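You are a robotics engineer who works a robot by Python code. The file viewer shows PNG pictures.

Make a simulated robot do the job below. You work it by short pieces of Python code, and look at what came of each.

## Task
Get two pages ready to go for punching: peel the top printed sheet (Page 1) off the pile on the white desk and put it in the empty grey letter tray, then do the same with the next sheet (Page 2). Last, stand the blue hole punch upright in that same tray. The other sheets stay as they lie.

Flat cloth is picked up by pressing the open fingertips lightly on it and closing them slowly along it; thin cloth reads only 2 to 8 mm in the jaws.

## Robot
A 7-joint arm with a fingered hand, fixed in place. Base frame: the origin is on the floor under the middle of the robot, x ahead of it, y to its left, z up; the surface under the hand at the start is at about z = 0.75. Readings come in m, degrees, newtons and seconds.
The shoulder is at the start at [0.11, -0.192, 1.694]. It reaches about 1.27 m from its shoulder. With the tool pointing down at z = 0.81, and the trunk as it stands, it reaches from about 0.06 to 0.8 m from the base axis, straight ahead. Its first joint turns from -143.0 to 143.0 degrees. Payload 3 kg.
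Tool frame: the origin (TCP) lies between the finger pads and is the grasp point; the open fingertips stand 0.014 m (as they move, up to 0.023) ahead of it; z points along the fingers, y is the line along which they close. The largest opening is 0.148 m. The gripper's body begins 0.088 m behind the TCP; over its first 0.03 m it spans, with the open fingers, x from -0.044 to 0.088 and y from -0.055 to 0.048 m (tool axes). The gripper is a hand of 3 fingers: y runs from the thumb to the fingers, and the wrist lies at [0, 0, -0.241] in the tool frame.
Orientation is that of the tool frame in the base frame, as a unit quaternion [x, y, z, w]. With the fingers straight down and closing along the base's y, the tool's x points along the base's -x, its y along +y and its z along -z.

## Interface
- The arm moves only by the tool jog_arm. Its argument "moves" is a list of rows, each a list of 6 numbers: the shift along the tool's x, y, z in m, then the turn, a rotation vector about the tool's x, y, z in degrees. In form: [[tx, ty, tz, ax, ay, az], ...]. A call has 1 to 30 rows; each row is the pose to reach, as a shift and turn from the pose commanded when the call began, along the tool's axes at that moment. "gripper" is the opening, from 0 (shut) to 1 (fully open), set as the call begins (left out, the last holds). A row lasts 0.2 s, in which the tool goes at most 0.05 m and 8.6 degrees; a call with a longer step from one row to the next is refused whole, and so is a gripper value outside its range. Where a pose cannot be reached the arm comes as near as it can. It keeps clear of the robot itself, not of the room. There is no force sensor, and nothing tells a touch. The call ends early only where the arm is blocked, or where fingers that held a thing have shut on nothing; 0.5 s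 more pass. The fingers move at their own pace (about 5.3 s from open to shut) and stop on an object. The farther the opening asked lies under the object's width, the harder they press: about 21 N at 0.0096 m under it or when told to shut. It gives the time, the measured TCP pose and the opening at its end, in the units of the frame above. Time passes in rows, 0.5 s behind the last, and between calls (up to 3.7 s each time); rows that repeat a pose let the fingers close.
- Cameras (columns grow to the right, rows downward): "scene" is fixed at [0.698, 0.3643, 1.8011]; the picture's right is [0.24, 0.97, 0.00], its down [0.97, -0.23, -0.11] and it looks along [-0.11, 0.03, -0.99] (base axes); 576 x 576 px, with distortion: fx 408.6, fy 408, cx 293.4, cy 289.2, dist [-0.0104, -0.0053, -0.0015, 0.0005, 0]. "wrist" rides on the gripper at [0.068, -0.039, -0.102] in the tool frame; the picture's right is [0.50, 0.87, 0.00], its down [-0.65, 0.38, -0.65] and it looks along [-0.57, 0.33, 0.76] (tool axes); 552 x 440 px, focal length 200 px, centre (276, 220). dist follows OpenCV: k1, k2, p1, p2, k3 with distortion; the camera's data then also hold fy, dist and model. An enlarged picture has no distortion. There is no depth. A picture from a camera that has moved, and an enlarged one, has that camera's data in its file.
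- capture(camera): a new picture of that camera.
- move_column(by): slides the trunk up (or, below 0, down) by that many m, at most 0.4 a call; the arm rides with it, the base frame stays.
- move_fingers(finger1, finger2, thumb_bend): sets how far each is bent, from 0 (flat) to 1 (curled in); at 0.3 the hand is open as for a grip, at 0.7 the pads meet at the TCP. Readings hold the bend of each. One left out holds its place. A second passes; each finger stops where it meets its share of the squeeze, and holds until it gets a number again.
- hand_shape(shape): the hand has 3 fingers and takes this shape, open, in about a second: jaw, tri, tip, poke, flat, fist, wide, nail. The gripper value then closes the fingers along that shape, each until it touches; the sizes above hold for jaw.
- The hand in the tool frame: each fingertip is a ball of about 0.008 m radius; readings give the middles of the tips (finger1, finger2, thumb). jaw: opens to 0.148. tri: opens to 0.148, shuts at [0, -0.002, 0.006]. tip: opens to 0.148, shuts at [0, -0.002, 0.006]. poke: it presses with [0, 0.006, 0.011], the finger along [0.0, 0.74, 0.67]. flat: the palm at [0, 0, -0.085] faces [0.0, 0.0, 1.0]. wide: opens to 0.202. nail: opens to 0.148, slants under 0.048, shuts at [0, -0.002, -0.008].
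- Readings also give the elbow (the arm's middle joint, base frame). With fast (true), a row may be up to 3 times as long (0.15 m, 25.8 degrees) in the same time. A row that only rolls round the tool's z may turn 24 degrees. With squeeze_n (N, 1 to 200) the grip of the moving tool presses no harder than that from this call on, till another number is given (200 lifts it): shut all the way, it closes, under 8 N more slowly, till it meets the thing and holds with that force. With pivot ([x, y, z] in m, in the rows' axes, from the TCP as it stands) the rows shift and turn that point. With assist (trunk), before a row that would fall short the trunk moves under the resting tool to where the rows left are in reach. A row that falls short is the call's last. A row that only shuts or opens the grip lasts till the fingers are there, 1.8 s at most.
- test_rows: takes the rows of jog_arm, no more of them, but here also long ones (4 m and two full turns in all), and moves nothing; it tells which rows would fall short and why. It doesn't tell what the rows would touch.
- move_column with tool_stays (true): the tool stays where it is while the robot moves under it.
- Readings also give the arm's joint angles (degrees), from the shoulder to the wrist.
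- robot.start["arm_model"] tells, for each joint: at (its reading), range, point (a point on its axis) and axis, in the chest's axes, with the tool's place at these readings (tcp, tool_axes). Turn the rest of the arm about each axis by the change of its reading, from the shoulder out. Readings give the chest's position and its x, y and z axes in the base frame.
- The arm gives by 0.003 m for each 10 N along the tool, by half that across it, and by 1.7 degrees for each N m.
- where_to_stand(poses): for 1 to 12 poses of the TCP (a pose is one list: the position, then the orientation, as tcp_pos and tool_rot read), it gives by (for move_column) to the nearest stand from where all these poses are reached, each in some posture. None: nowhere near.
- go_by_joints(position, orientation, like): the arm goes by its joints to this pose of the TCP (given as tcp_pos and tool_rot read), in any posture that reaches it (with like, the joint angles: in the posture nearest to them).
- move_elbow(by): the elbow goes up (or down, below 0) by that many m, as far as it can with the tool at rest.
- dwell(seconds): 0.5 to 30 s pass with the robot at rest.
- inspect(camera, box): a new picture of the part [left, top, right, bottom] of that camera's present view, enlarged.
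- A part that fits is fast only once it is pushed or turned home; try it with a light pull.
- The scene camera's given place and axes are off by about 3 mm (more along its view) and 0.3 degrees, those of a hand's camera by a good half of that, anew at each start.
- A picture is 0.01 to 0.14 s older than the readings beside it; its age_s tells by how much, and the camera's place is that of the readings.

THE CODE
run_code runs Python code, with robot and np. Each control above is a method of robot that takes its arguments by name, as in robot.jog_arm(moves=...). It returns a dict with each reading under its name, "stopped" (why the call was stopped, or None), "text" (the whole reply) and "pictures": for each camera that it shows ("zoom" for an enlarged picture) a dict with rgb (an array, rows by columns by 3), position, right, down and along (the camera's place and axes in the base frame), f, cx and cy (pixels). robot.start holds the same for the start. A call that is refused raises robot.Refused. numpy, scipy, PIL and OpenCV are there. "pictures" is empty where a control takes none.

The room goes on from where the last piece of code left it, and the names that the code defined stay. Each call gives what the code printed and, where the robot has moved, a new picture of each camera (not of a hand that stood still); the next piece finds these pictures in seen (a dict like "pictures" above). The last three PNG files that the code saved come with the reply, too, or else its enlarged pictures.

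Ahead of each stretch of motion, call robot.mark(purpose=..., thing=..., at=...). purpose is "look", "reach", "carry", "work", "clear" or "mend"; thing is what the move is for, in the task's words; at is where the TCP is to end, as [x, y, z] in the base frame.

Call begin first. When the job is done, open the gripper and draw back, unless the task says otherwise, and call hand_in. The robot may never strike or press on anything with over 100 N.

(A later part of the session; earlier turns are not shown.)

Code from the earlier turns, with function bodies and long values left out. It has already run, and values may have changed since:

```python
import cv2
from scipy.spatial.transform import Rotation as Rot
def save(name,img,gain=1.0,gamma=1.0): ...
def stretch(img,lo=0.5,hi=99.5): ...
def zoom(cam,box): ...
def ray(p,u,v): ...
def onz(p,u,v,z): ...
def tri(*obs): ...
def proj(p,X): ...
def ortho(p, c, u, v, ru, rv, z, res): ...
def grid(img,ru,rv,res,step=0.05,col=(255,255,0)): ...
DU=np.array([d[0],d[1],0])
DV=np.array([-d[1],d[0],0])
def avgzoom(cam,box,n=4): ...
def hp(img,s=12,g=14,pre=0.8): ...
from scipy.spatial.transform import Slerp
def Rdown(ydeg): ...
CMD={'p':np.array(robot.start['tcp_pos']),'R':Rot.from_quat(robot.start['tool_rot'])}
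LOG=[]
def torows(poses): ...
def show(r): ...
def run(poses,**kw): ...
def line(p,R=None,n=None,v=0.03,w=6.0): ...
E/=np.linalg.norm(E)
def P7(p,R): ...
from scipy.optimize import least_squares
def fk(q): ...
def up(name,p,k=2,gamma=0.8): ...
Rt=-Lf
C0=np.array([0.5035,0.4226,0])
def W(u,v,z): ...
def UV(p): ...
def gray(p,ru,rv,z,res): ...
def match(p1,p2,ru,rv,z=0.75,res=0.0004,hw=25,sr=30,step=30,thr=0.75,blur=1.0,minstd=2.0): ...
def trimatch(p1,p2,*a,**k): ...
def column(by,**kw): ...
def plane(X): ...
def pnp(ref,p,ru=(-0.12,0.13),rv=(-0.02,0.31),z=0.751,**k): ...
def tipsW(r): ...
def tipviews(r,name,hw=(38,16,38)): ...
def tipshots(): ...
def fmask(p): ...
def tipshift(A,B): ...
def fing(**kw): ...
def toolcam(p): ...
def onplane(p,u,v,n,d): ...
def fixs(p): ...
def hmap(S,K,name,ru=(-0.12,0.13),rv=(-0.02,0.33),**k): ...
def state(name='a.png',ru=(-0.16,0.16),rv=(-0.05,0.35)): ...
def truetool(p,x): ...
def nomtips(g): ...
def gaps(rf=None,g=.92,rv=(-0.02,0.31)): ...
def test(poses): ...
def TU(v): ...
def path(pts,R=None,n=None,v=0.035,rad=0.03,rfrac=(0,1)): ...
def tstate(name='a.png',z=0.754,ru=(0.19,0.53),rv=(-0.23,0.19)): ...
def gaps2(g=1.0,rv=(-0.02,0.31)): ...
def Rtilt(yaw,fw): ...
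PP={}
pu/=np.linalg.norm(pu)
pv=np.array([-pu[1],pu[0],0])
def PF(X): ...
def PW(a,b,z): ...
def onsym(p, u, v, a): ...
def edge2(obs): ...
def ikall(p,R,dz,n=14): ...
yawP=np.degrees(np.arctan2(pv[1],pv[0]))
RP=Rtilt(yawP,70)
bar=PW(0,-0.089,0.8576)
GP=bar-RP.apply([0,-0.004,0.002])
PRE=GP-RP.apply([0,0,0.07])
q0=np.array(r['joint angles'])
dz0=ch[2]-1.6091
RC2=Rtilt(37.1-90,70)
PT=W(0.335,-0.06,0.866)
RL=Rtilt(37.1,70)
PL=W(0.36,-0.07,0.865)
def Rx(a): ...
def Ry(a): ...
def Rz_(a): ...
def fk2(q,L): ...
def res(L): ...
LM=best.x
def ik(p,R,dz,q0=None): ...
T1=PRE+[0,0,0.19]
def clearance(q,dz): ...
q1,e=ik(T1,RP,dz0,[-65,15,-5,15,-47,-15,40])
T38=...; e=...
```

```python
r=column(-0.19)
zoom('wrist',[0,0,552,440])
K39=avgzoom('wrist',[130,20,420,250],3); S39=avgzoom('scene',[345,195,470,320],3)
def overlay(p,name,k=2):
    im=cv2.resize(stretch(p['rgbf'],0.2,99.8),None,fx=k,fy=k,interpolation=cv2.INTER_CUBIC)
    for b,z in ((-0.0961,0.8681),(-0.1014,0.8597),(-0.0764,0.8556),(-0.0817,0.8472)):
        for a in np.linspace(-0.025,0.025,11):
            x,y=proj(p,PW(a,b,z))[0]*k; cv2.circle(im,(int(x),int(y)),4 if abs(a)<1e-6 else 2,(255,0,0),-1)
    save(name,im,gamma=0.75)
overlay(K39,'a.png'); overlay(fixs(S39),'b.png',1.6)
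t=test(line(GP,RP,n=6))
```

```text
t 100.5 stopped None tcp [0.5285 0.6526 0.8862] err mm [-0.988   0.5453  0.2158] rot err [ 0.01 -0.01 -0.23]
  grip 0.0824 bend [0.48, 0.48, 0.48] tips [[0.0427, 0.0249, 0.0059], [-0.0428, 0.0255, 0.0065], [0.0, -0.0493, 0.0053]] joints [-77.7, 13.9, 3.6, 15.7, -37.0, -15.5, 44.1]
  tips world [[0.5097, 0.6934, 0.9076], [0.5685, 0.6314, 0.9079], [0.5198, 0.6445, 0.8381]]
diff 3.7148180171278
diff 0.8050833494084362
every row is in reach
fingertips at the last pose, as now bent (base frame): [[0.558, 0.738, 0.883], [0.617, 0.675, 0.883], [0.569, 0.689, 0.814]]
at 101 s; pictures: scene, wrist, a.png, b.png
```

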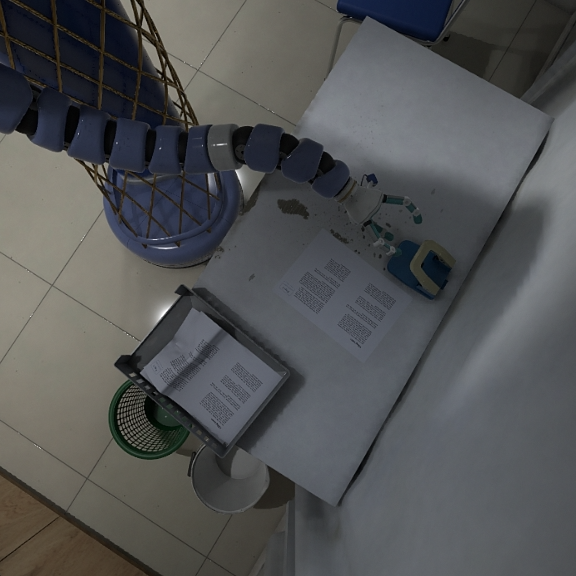

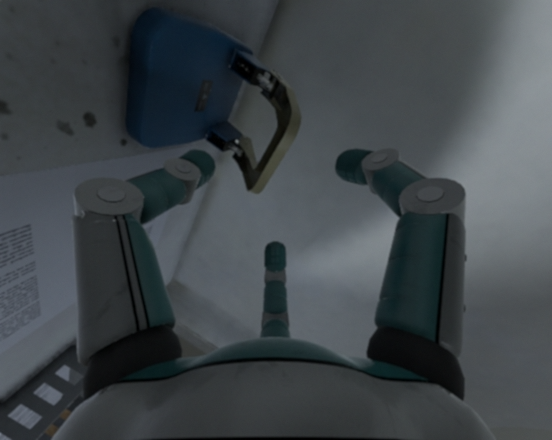

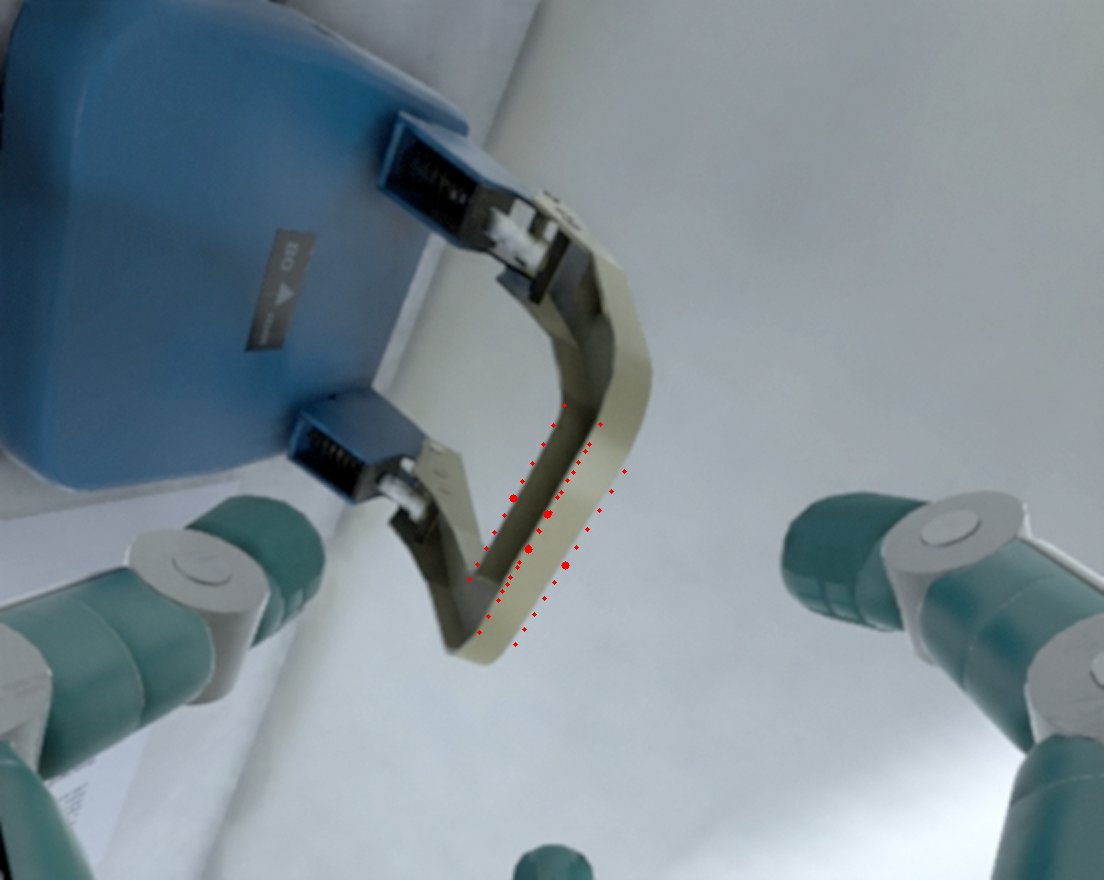

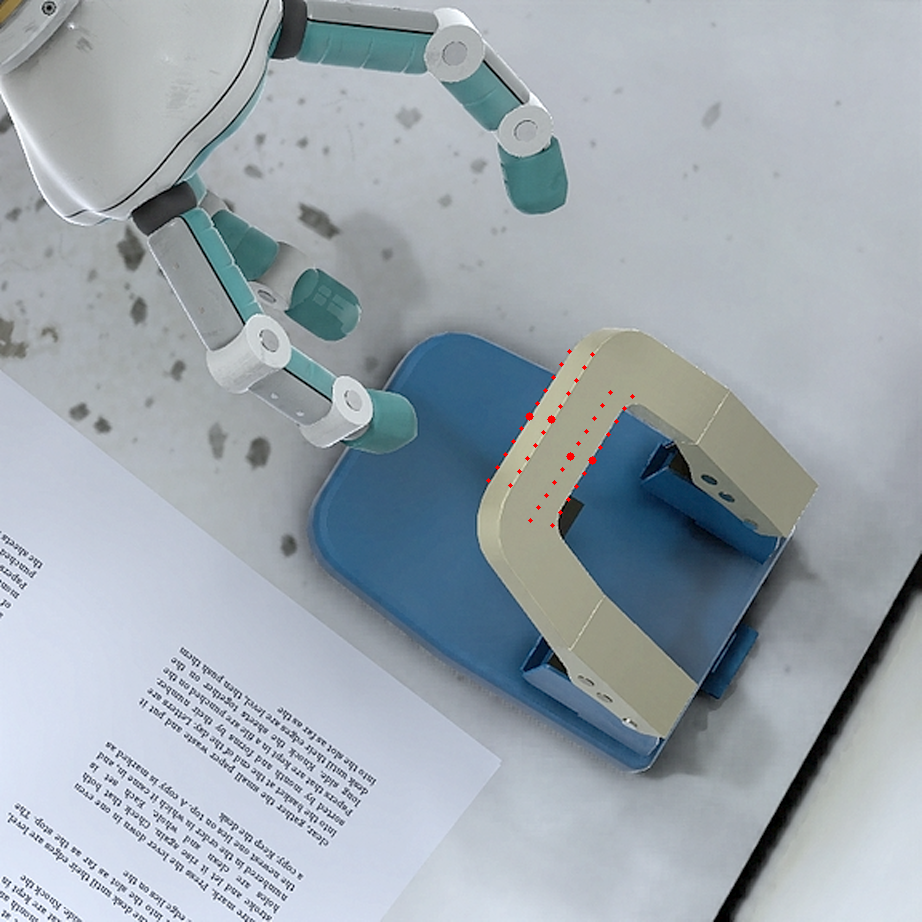

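```python
pp=line(GP+[0,0,0.0005],RP,n=6)
r=run(pp,gripper=0.42)
r=run([(CMD['p'].copy(),RP)]*2,gripper=0.0)
print(r['text'])
zoom('wrist',[0,0,552,440])
K40=avgzoom('wrist',[130,60,420,290],3); S40=avgzoom('scene',[365,215,470,320],3)
overlay(K40,'a.png'); overlay(fixs(S40),'b.png',1.6)
```

```text
t 102.4 stopped None tcp [0.5771 0.6983 0.8628] err mm [-0.3611  1.2409  0.2572] rot err [-0.08 -0.04 -0.1 ]
  grip 0.0602 bend [0.53, 0.53, 0.54] tips [[0.0324, 0.0189, 0.0055], [-0.0342, 0.0207, 0.0061], [0.001, -0.039, 0.0058]] joints [-79.3, 18.6, 6.0, 7.7, -47.4, -10.2, 59.3]
  tips world [[0.5635, 0.7299, 0.8786], [0.6098, 0.6821, 0.8802], [0.5707, 0.6936, 0.8242]]
t 105.3 stopped None tcp [0.5774 0.6985 0.8631] err mm [-0.0611  1.4409  0.5572] rot err [-0.16 -0.01 -0.13]
  grip 0.0087 bend [0.7, 0.71, 0.65] tips [[0.0048, 0.0054, 0.0044], [-0.0059, 0.0046, 0.006], [-0.0015, -0.0136, 0.0051]] joints [-79.3, 18.7, 6.0, 7.7, -47.2, -10.2, 59.1]
  tips world [[0.5785, 0.7061, 0.8666], [0.5867, 0.6991, 0.8654], [0.5785, 0.6975, 0.8486]]
time_s: 105.3
tcp_pos: [0.5774, 0.6985, 0.8631]
tool_rot: [0.326, 0.752, 0.525, 0.229]
grip_width: 0.0087
shape: jaw
bend: [0.7, 0.71, 0.65]
fingertips: [[0.0048, 0.0054, 0.0044], [-0.0059, 0.0046, 0.006], [-0.0015, -0.0136, 0.0051]]
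joint angles: [-79.3, 18.7, 6.0, 7.7, -47.2, -10.2, 59.1]
elbow: [0.2718, 0.2754, 0.9859]
joints allow a turn about the tool's z of: [110.0, -320.0]
trunk travel left (down, up): [-0.534, 0.356]
chest position: [0.0001, 0.0013, 1.331]
chest axes: [[1.0, 0.0, -0.0008], [0.0, 1.0, -0.0008], [0.0008, 0.0008, 1.0]]
diff 1.818771958717611
diff 0.8046412840792181
at 105 s; pictures: scene, wrist, a.png, b.png
```

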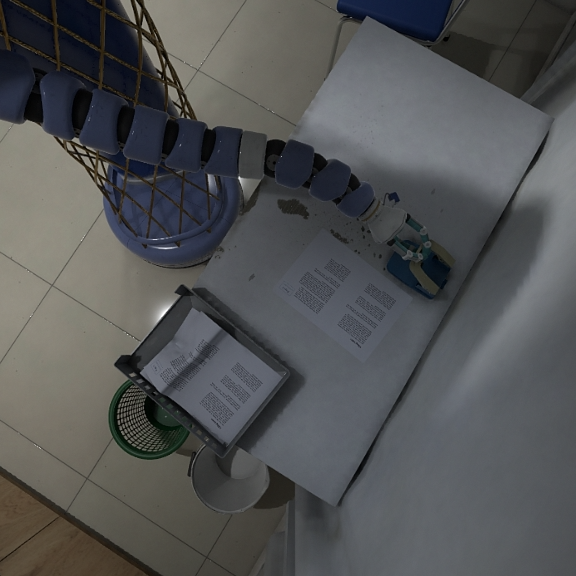

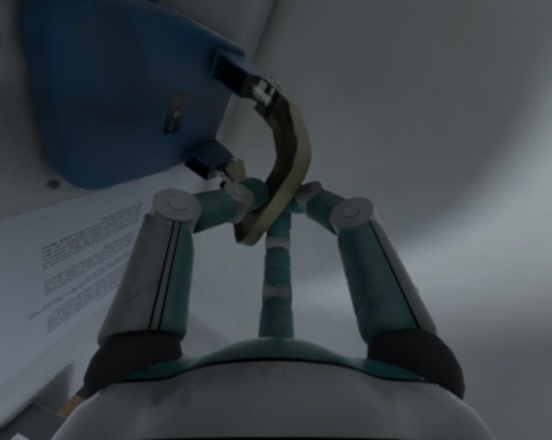

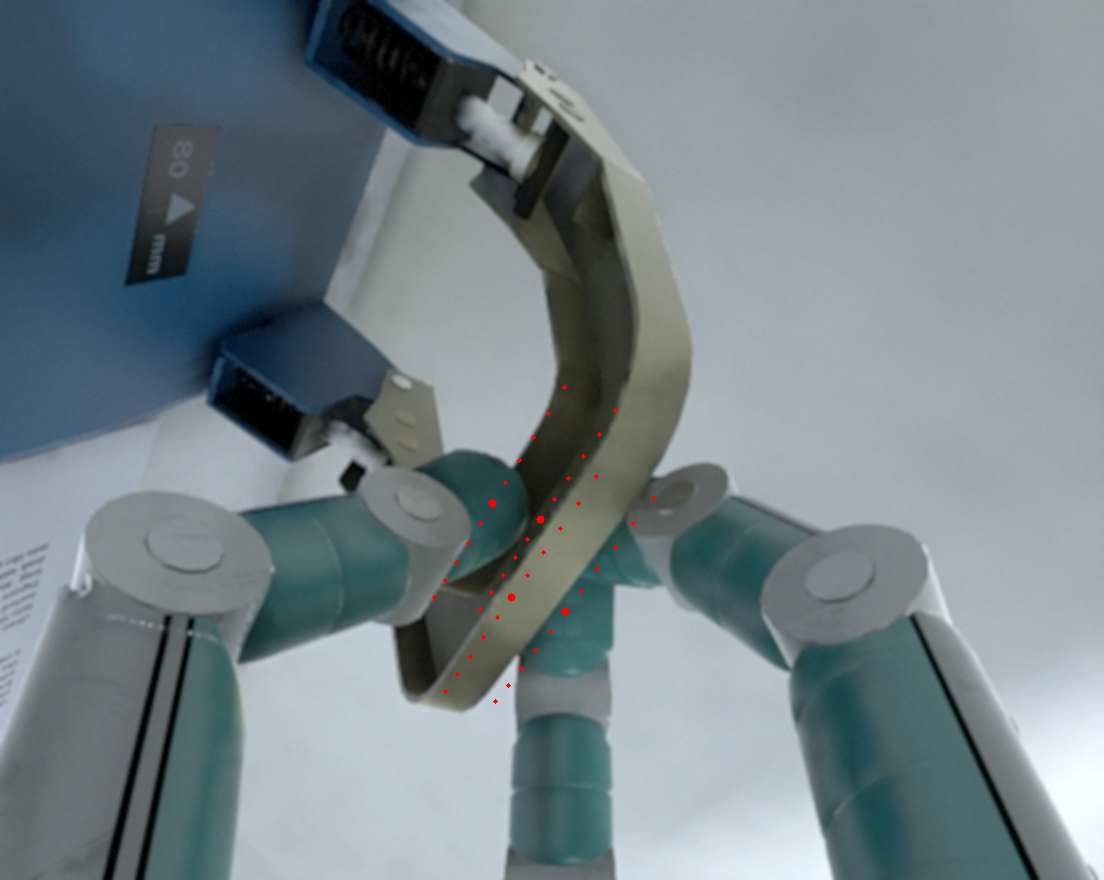

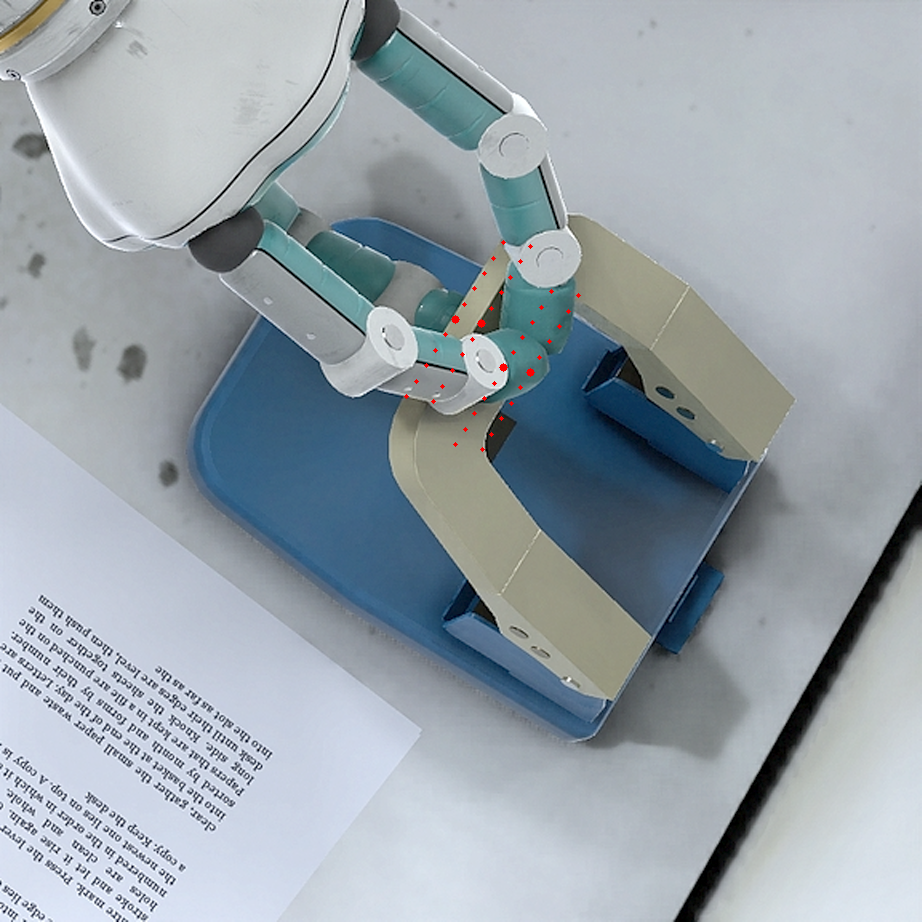

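```python
robot.mark(purpose='carry',thing='blue hole punch',at=list(map(float,PT)))
r=run(line(CMD['p']+[0,0,0.025],n=5))
zoom('wrist',[0,0,552,440])
K41=avgzoom('wrist',[130,60,420,290],3); S41=avgzoom('scene',[365,215,470,320],3)
up('a.png',K41,gamma=0.75); up('b.png',S41,1.6,gamma=0.75)
```

```text
t 107.7 stopped None tcp [0.5765 0.6973 0.8874] err mm [-0.9611  0.2409 -0.1428] rot err [-0.13  0.3  -0.35]
  grip 0.0086 bend [0.71, 0.7, 0.65] tips [[0.0048, 0.0054, 0.0044], [-0.0059, 0.0046, 0.006], [-0.0015, -0.0136, 0.0051]] joints [-77.3, 18.3, 4.8, 9.4, -42.0, -11.6, 51.7]
  tips world [[0.5776, 0.7049, 0.8909], [0.5858, 0.6979, 0.8896], [0.5775, 0.6963, 0.8729]]
diff 0.8071626592007026
diff 0.8047397440843621
at 108 s; pictures: scene, wrist, a.png, b.png
```

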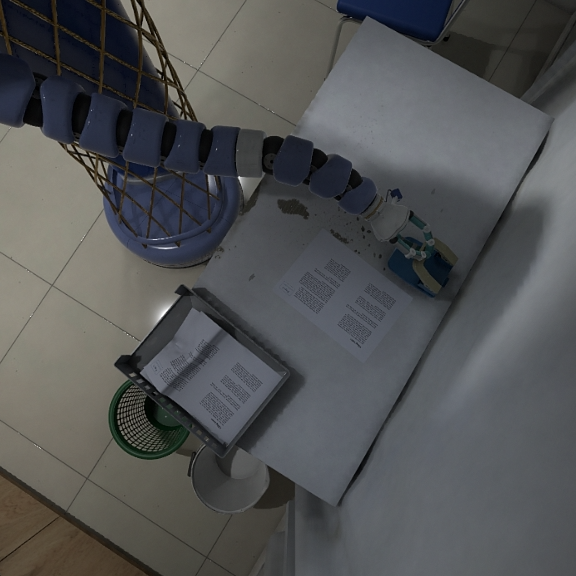

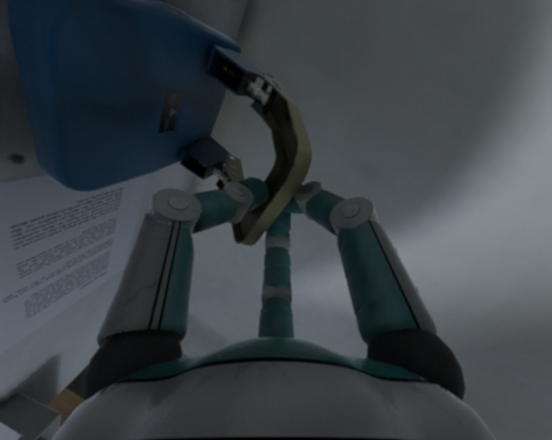

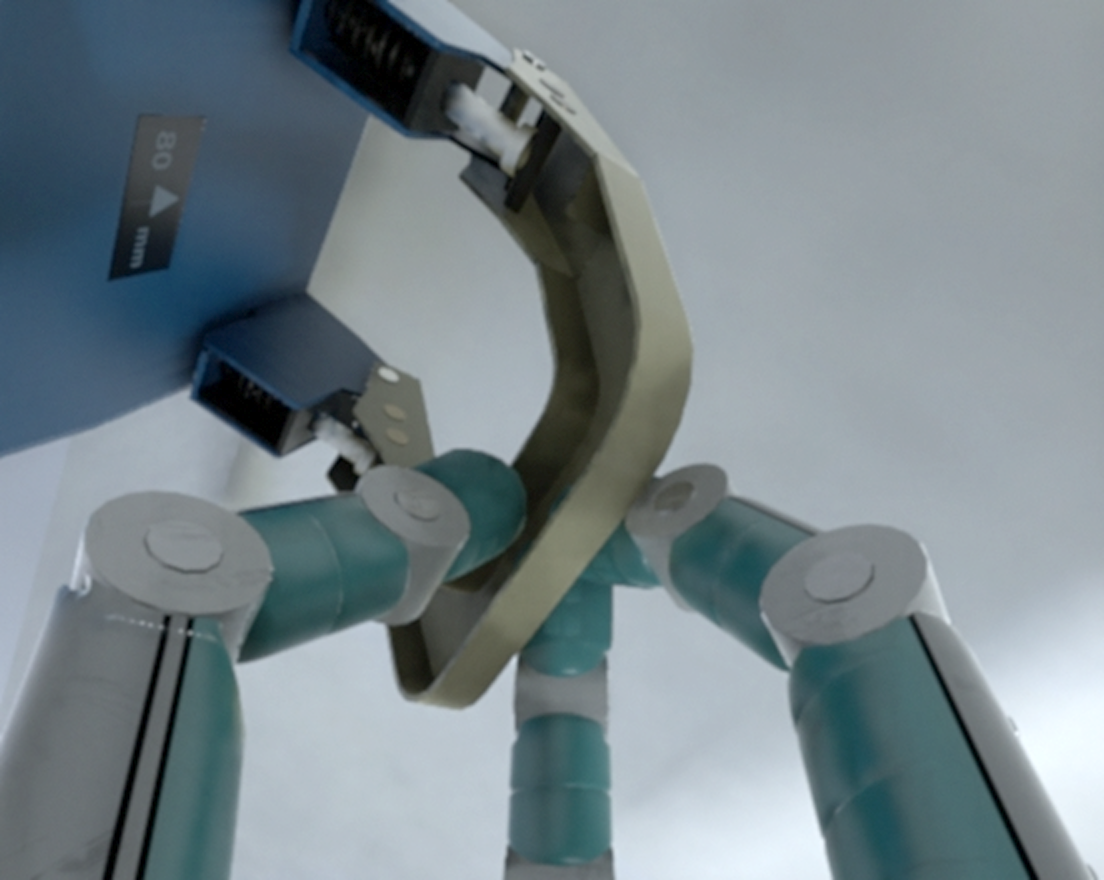

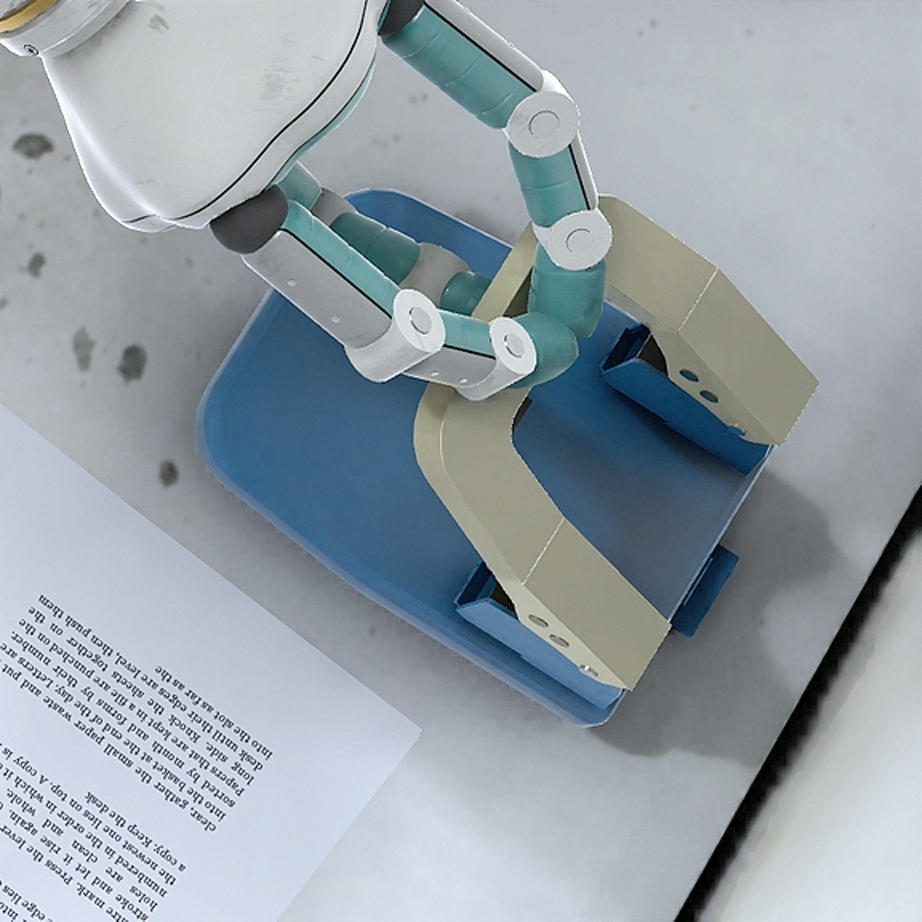

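```python
r=column(0.085)
zoom('wrist',[0,0,552,440])
K42=avgzoom('wrist',[130,60,420,290],3); S42=avgzoom('scene',[375,205,490,320],3); K42b=avgzoom('wrist',[0,0,320,255],3)
up('a.png',K42b,gamma=0.75); up('b.png',S42,1.6,gamma=0.75)
ru=(0.19,0.53); rv=(-0.23,0.19)
save('c.png',grid(stretch(ortho(fixs(T38),C0,Rt,E,ru,rv,.785,0.0005),5,99.9),ru,rv,0.0005))
for nm,Rf,Pf in (('cross',RC2,PT),('length',RL,PL)):
    pp=path([Pf+[0,0,0.105],Pf],Rf,v=0.04,rfrac=(0,0.8)); print(nm,len(pp)); t=test(pp)
```

```text
t 109.4 stopped None tcp [0.5777 0.6971 0.9715] err mm [ 0.2389  0.0409 -1.0428] rot err [-0.13  0.3  -0.35]
  grip 0.0086 bend [0.71, 0.7, 0.65] tips [[0.0048, 0.0054, 0.0044], [-0.0059, 0.0046, 0.006], [-0.0015, -0.0136, 0.0051]] joints [-72.0, 18.2, 1.2, 9.6, -46.3, -11.8, 51.9]
  tips world [[0.5788, 0.7047, 0.975], [0.587, 0.6977, 0.9737], [0.5787, 0.6961, 0.957]]
diff 8.972588658322355
diff 0.8051104761445473
diff 1.8518623737373738
cross 22
every row is in reach
fingertips at the last pose, as now bent (base frame): [[0.673, 0.121, 0.869], [0.665, 0.115, 0.869], [0.665, 0.124, 0.851]]
length 23
every row is in reach
fingertips at the last pose, as now bent (base frame): [[0.675, 0.106, 0.868], [0.681, 0.098, 0.868], [0.673, 0.098, 0.85]]
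at 109 s; pictures: scene, wrist, a.png, b.png, c.png
```

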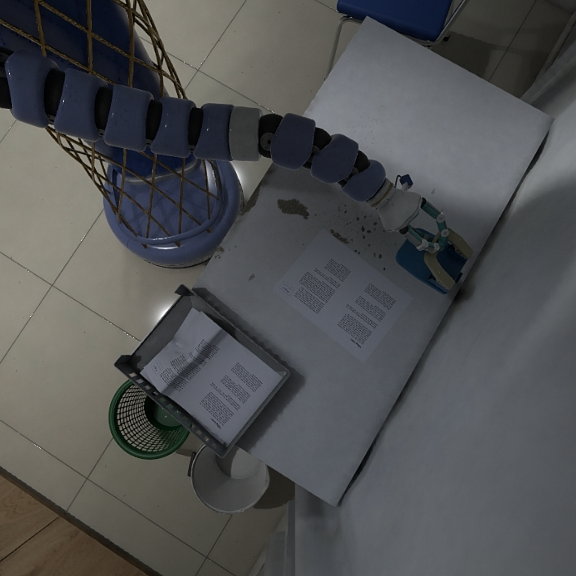

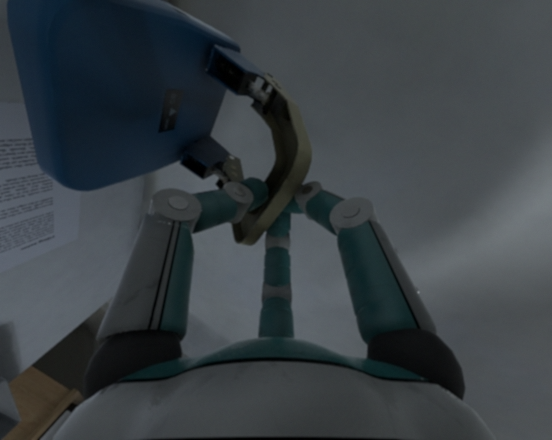

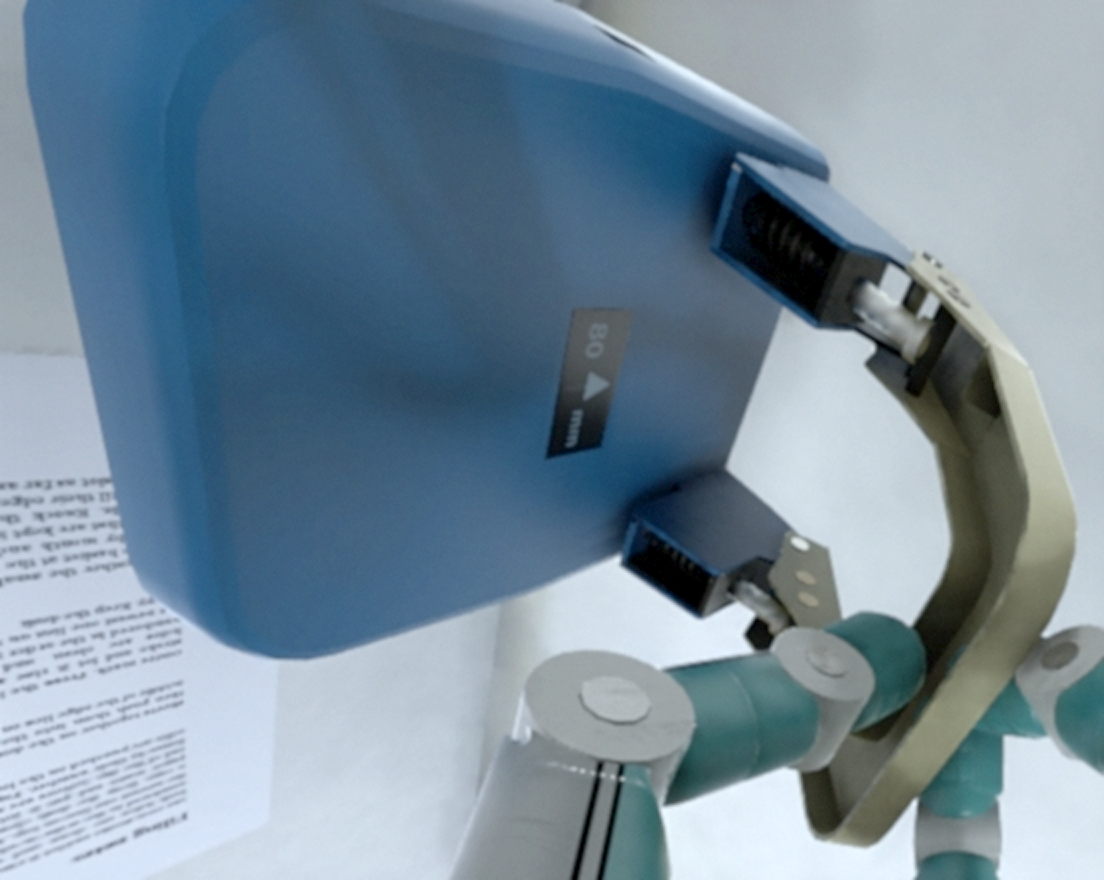

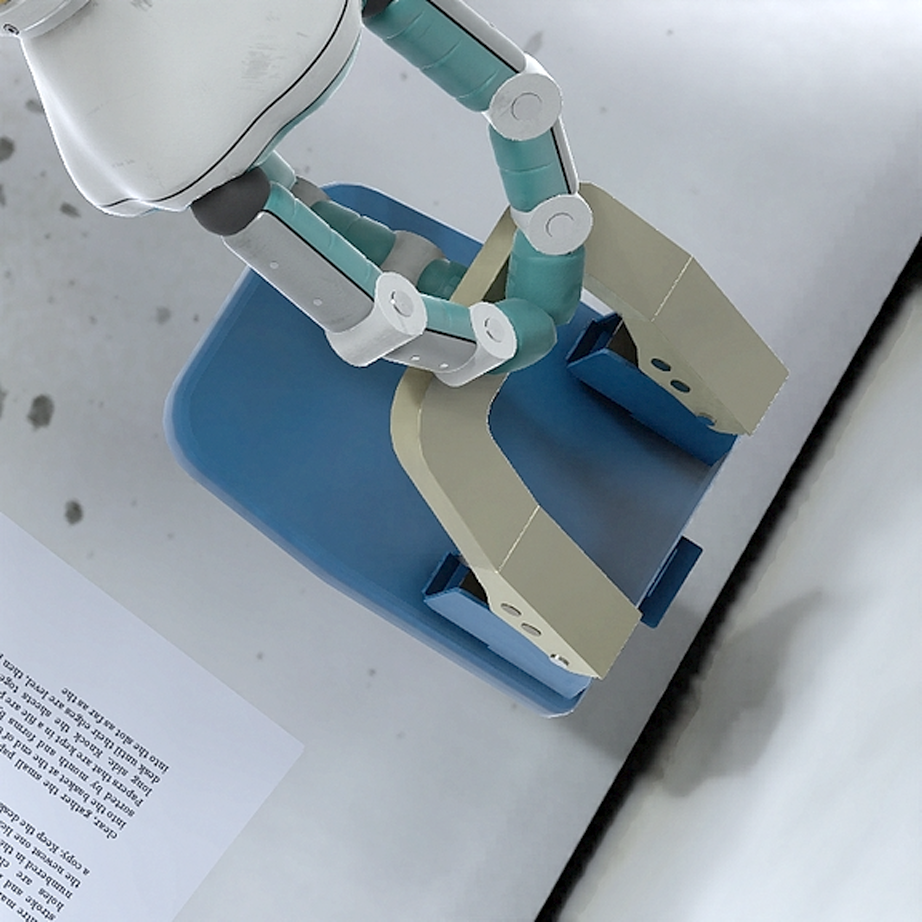

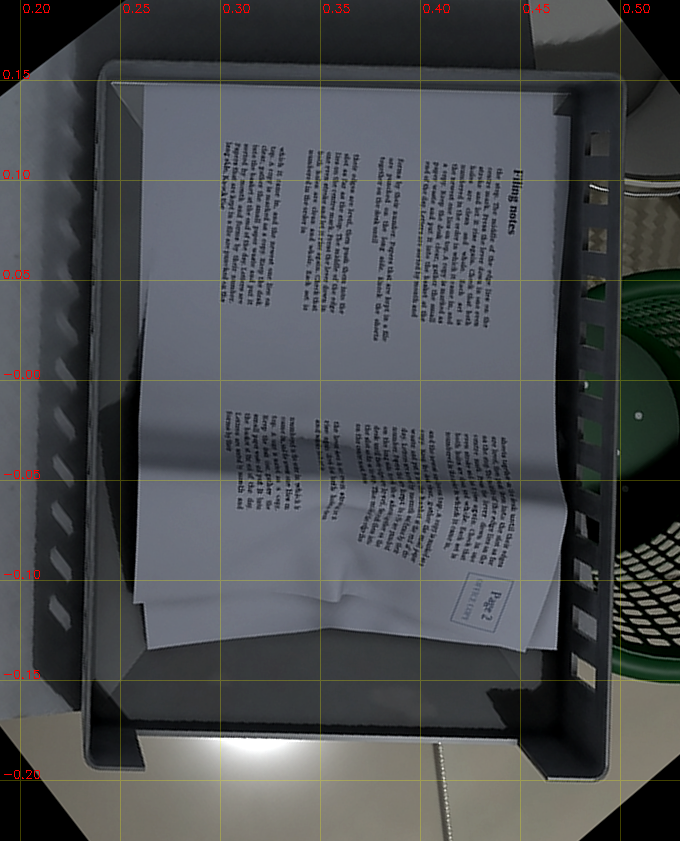

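```python
S42f=fixs(S42)
ow=[((-0.016,-0.0554,.7637),(631,309)),((0.015,-0.0554,.7637),(601,447)),((-0.016,-0.072,.7637),(573,307)),((0.015,-0.072,.7637),(547,458)),((-0.0486,-0.0433,.7683),(737,155)),((-0.0335,-0.0433,.7683),(713,245)),((0.0335,-0.0433,.7683),(634,514)),((0.0486,-0.0433,.7683),(623,562))]
os_=[('Rbend_o',(500,573)),('Rbend_i',(541,507)),('Lbend_i',(652,322)),('Lbend_o',(693,258)),('Rend_o',(600,678)),('Rend_i',(643,613)),('Lend_i',(749,436)),('Lend_o',(789,373)),('Rh_o',(424,594)),('Lh_i',(568,364))]
def tf(x,P): return bar+x[:3]+Rot.from_rotvec(x[3:]).apply(P-bar)
def f(x):
    a=proj(K42b,tf(x,np.array([PW(*p) for p,_ in ow])))-np.array([q for _,q in ow])/2
    b=proj(S42f,tf(x[:6],np.array([PP[k] for k,_ in os_])))-np.array([q for _,q in os_])/1.6
    return np.r_[a.ravel(),b.ravel()]
s=least_squares(f,np.r_[0,0,0.11,0,0,0],x_scale=0.001); x=s.x
print(x[:3],'about pu,pv,z',np.degrees([x[3:]@pu,x[3:]@pv,x[5]]),np.abs(s.fun).mean())
corners=tf(x,np.array([PW(a,b,0.75) for a in (-0.055,0.055) for b in (-0.137,0.01)])); print(corners)
tp=np.array(r['tcp_pos']); tR=Rot.from_quat(r['tool_rot'])
Rdes=Rot.from_rotvec([0,0,np.radians(37.1-yawP)])*Rot.from_rotvec(x[3:]).inv()*CMD['R']
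cT=(Rdes*CMD['R'].inv()).apply(corners-tp); print('corners rel. TCP',np.c_[cT@Rt,cT@E,cT[:,2]])
ctr=cT.mean(0); PLd=W(TU(-0.062),-0.062,0.754)-ctr; print(PLd,UV(PLd))
pp=path([PLd+[0,0,0.10],PLd+[0,0,0.05]],Rdes,v=0.036,rad=0.03,rfrac=(0,0.8)); print(len(pp)); t=test(pp+[(PLd,Rdes),(PLd-Rdes.apply([0,0,0.08]),Rdes)])
```

```text
[-0.     -0.0012  0.1091] about pu,pv,z [-2.7589  0.6114  0.128 ] 0.9481333877401623
[[0.5007 0.7006 0.8621]
 [0.6075 0.8014 0.855 ]
 [0.5761 0.6206 0.8609]
 [0.6829 0.7213 0.8538]]
corners rel. TCP [[-0.0554 -0.0469 -0.1124]
 [-0.0518  0.1    -0.1124]
 [ 0.0546 -0.0497 -0.1124]
 [ 0.0582  0.0973 -0.1124]]
[0.6588 0.0874 0.8664] [ 0.359  -0.0872  0.8664]
24
every row is in reach
fingertips at the last pose, as now bent (base frame): [[0.599, 0.05, 0.893], [0.605, 0.042, 0.893], [0.598, 0.042, 0.875]]
at 109 s; pictures: scene, wrist
```

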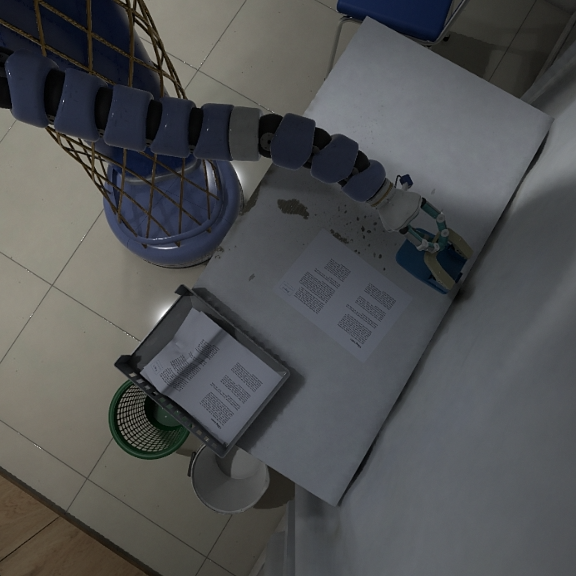

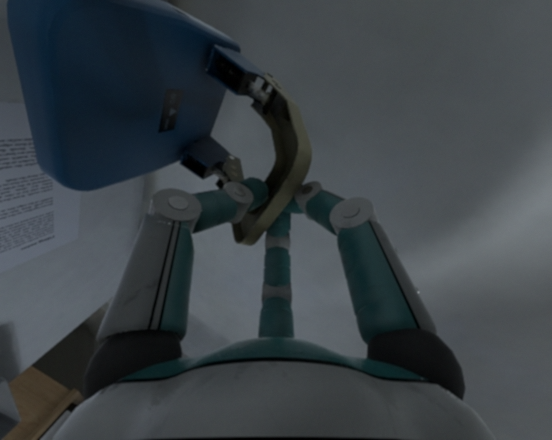

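```python
r=run(pp); print(r['elbow'],r['chest position'])
S43,K43=tstate(z=0.804); up('b.png',K43,gamma=0.75)
```

```text
t 115.6 stopped None tcp [0.6583 0.0873 0.919 ] err mm [-0.5231 -0.1099  2.5528] rot err [0.08 0.16 0.09]
  grip 0.0087 bend [0.71, 0.7, 0.65] tips [[0.0048, 0.0054, 0.0044], [-0.0059, 0.0046, 0.006], [-0.0015, -0.0136, 0.0051]] joints [-23.8, -3.9, 17.6, 32.6, 21.5, -13.3, 14.9]
  tips world [[0.66, 0.0947, 0.9228], [0.6675, 0.0869, 0.9217], [0.6599, 0.0865, 0.9045]]
[0.2631, -0.2582, 0.9316] [0.0009, -0.0006, 1.4154]
diff 0.7990059558256173
diff 3.814901734738691
at 116 s; pictures: scene, wrist, a.png, b.png
```

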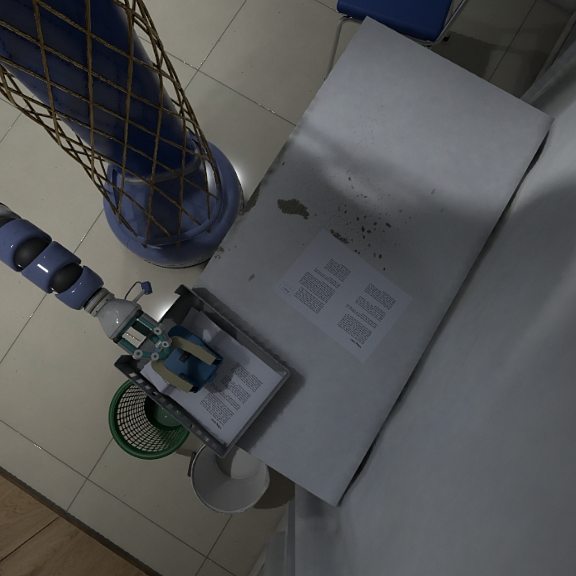

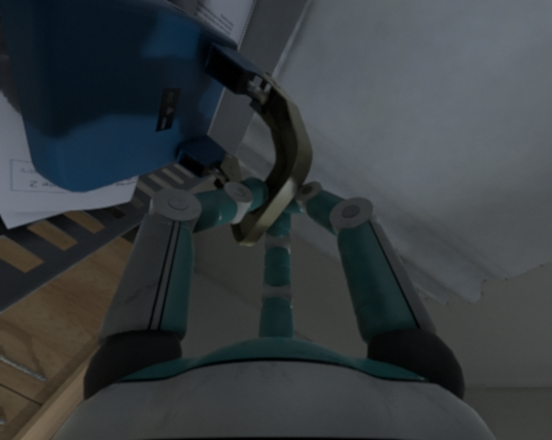

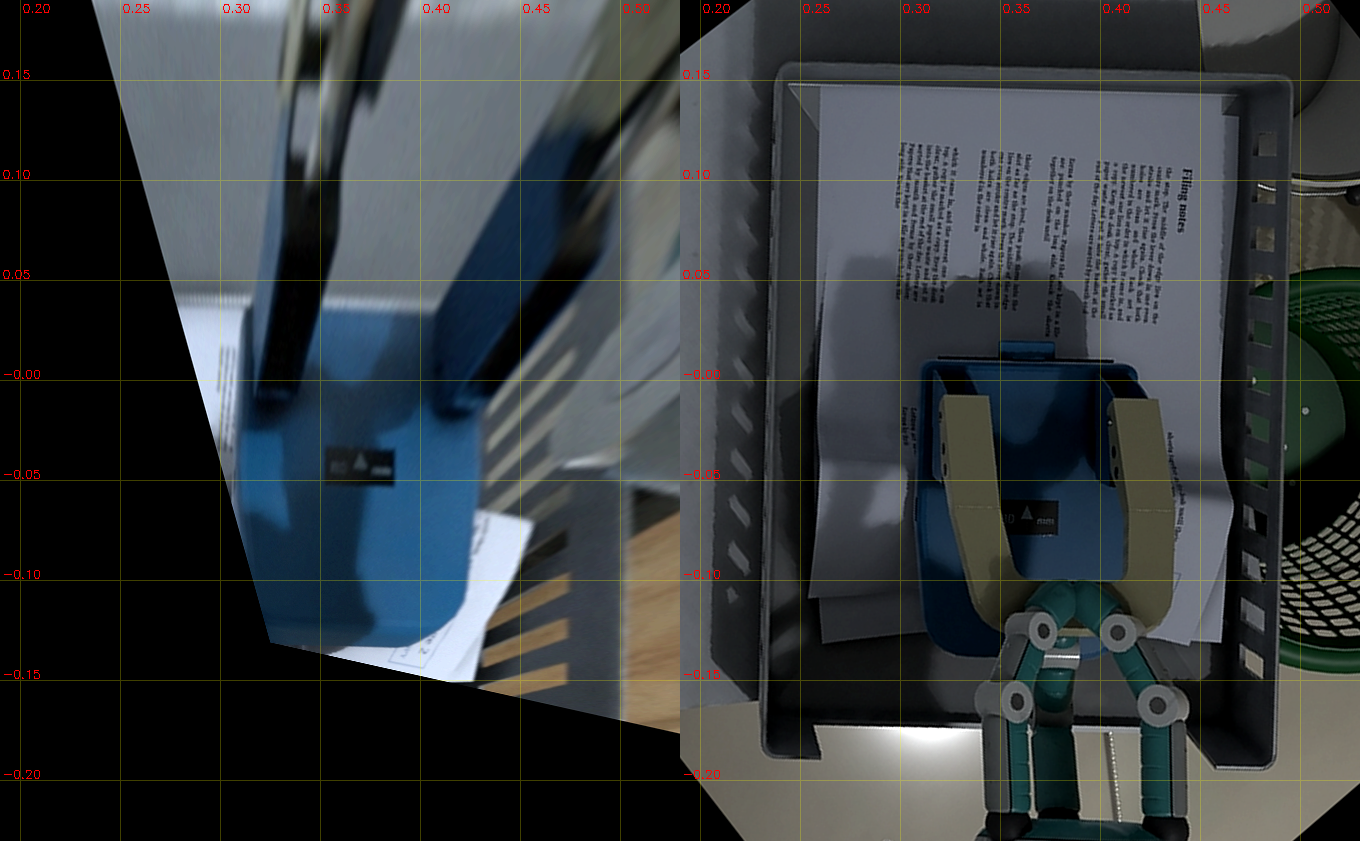

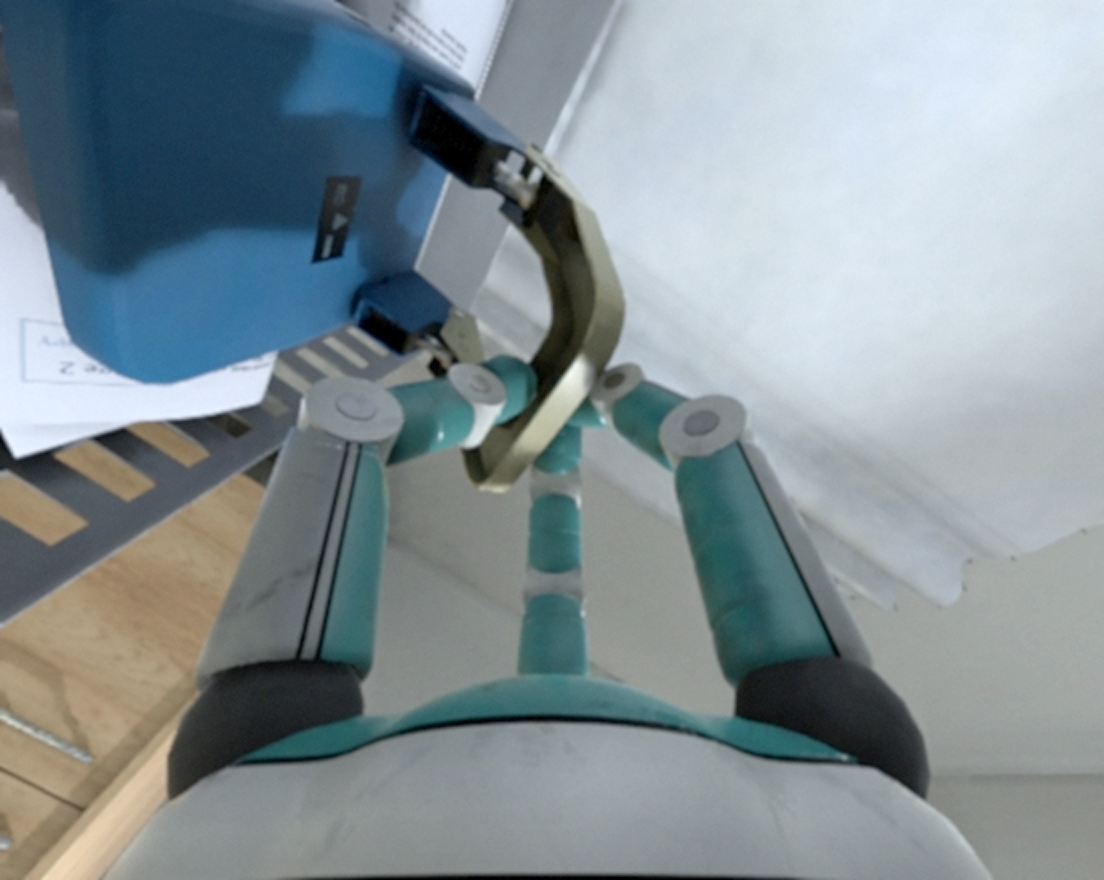

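```python
Et=np.array([np.cos(np.radians(37.1)),np.sin(np.radians(37.1)),0])
pf=PLd-Et*0.011+[0,0,-0.0018]
robot.mark(purpose='carry',thing='blue hole punch',at=list(map(float,pf)))
pp=path([PLd+[0,0,0.034],PLd-Et*0.008+[0,0,0.018],pf],Rdes,n=10,rad=0.008)
t=test(pp)
if 'every row is in reach' in t:
    r=run(pp)
    S44,K44=tstate(z=0.76); up('b.png',K44,gamma=0.75)
    c=avgzoom('scene',[110,280,260,430],3); up('c.png',c,1.7,gamma=0.7)
```

```text
every row is in reach
fingertips at the last pose, as now bent (base frame): [[0.652, 0.089, 0.868], [0.658, 0.081, 0.868], [0.65, 0.081, 0.85]]
t 118.0 stopped None tcp [0.6492 0.0826 0.8676] err mm [-0.8496  1.8254  2.9528] rot err [0.31 0.04 0.11]
  grip 0.0086 bend [0.71, 0.7, 0.66] tips [[0.0047, 0.0062, 0.0055], [-0.0059, 0.0046, 0.006], [-0.0015, -0.0136, 0.0051]] joints [-27.3, -4.8, 16.1, 30.6, 18.3, -10.5, 13.4]
  tips world [[0.652, 0.0906, 0.8719], [0.6584, 0.0822, 0.8703], [0.6509, 0.0819, 0.8531]]
diff 0.8038244679140947
diff 4.725566809398331
diff 0.8005732783564815
at 118 s; pictures: scene, wrist, a.png, b.png, c.png
```

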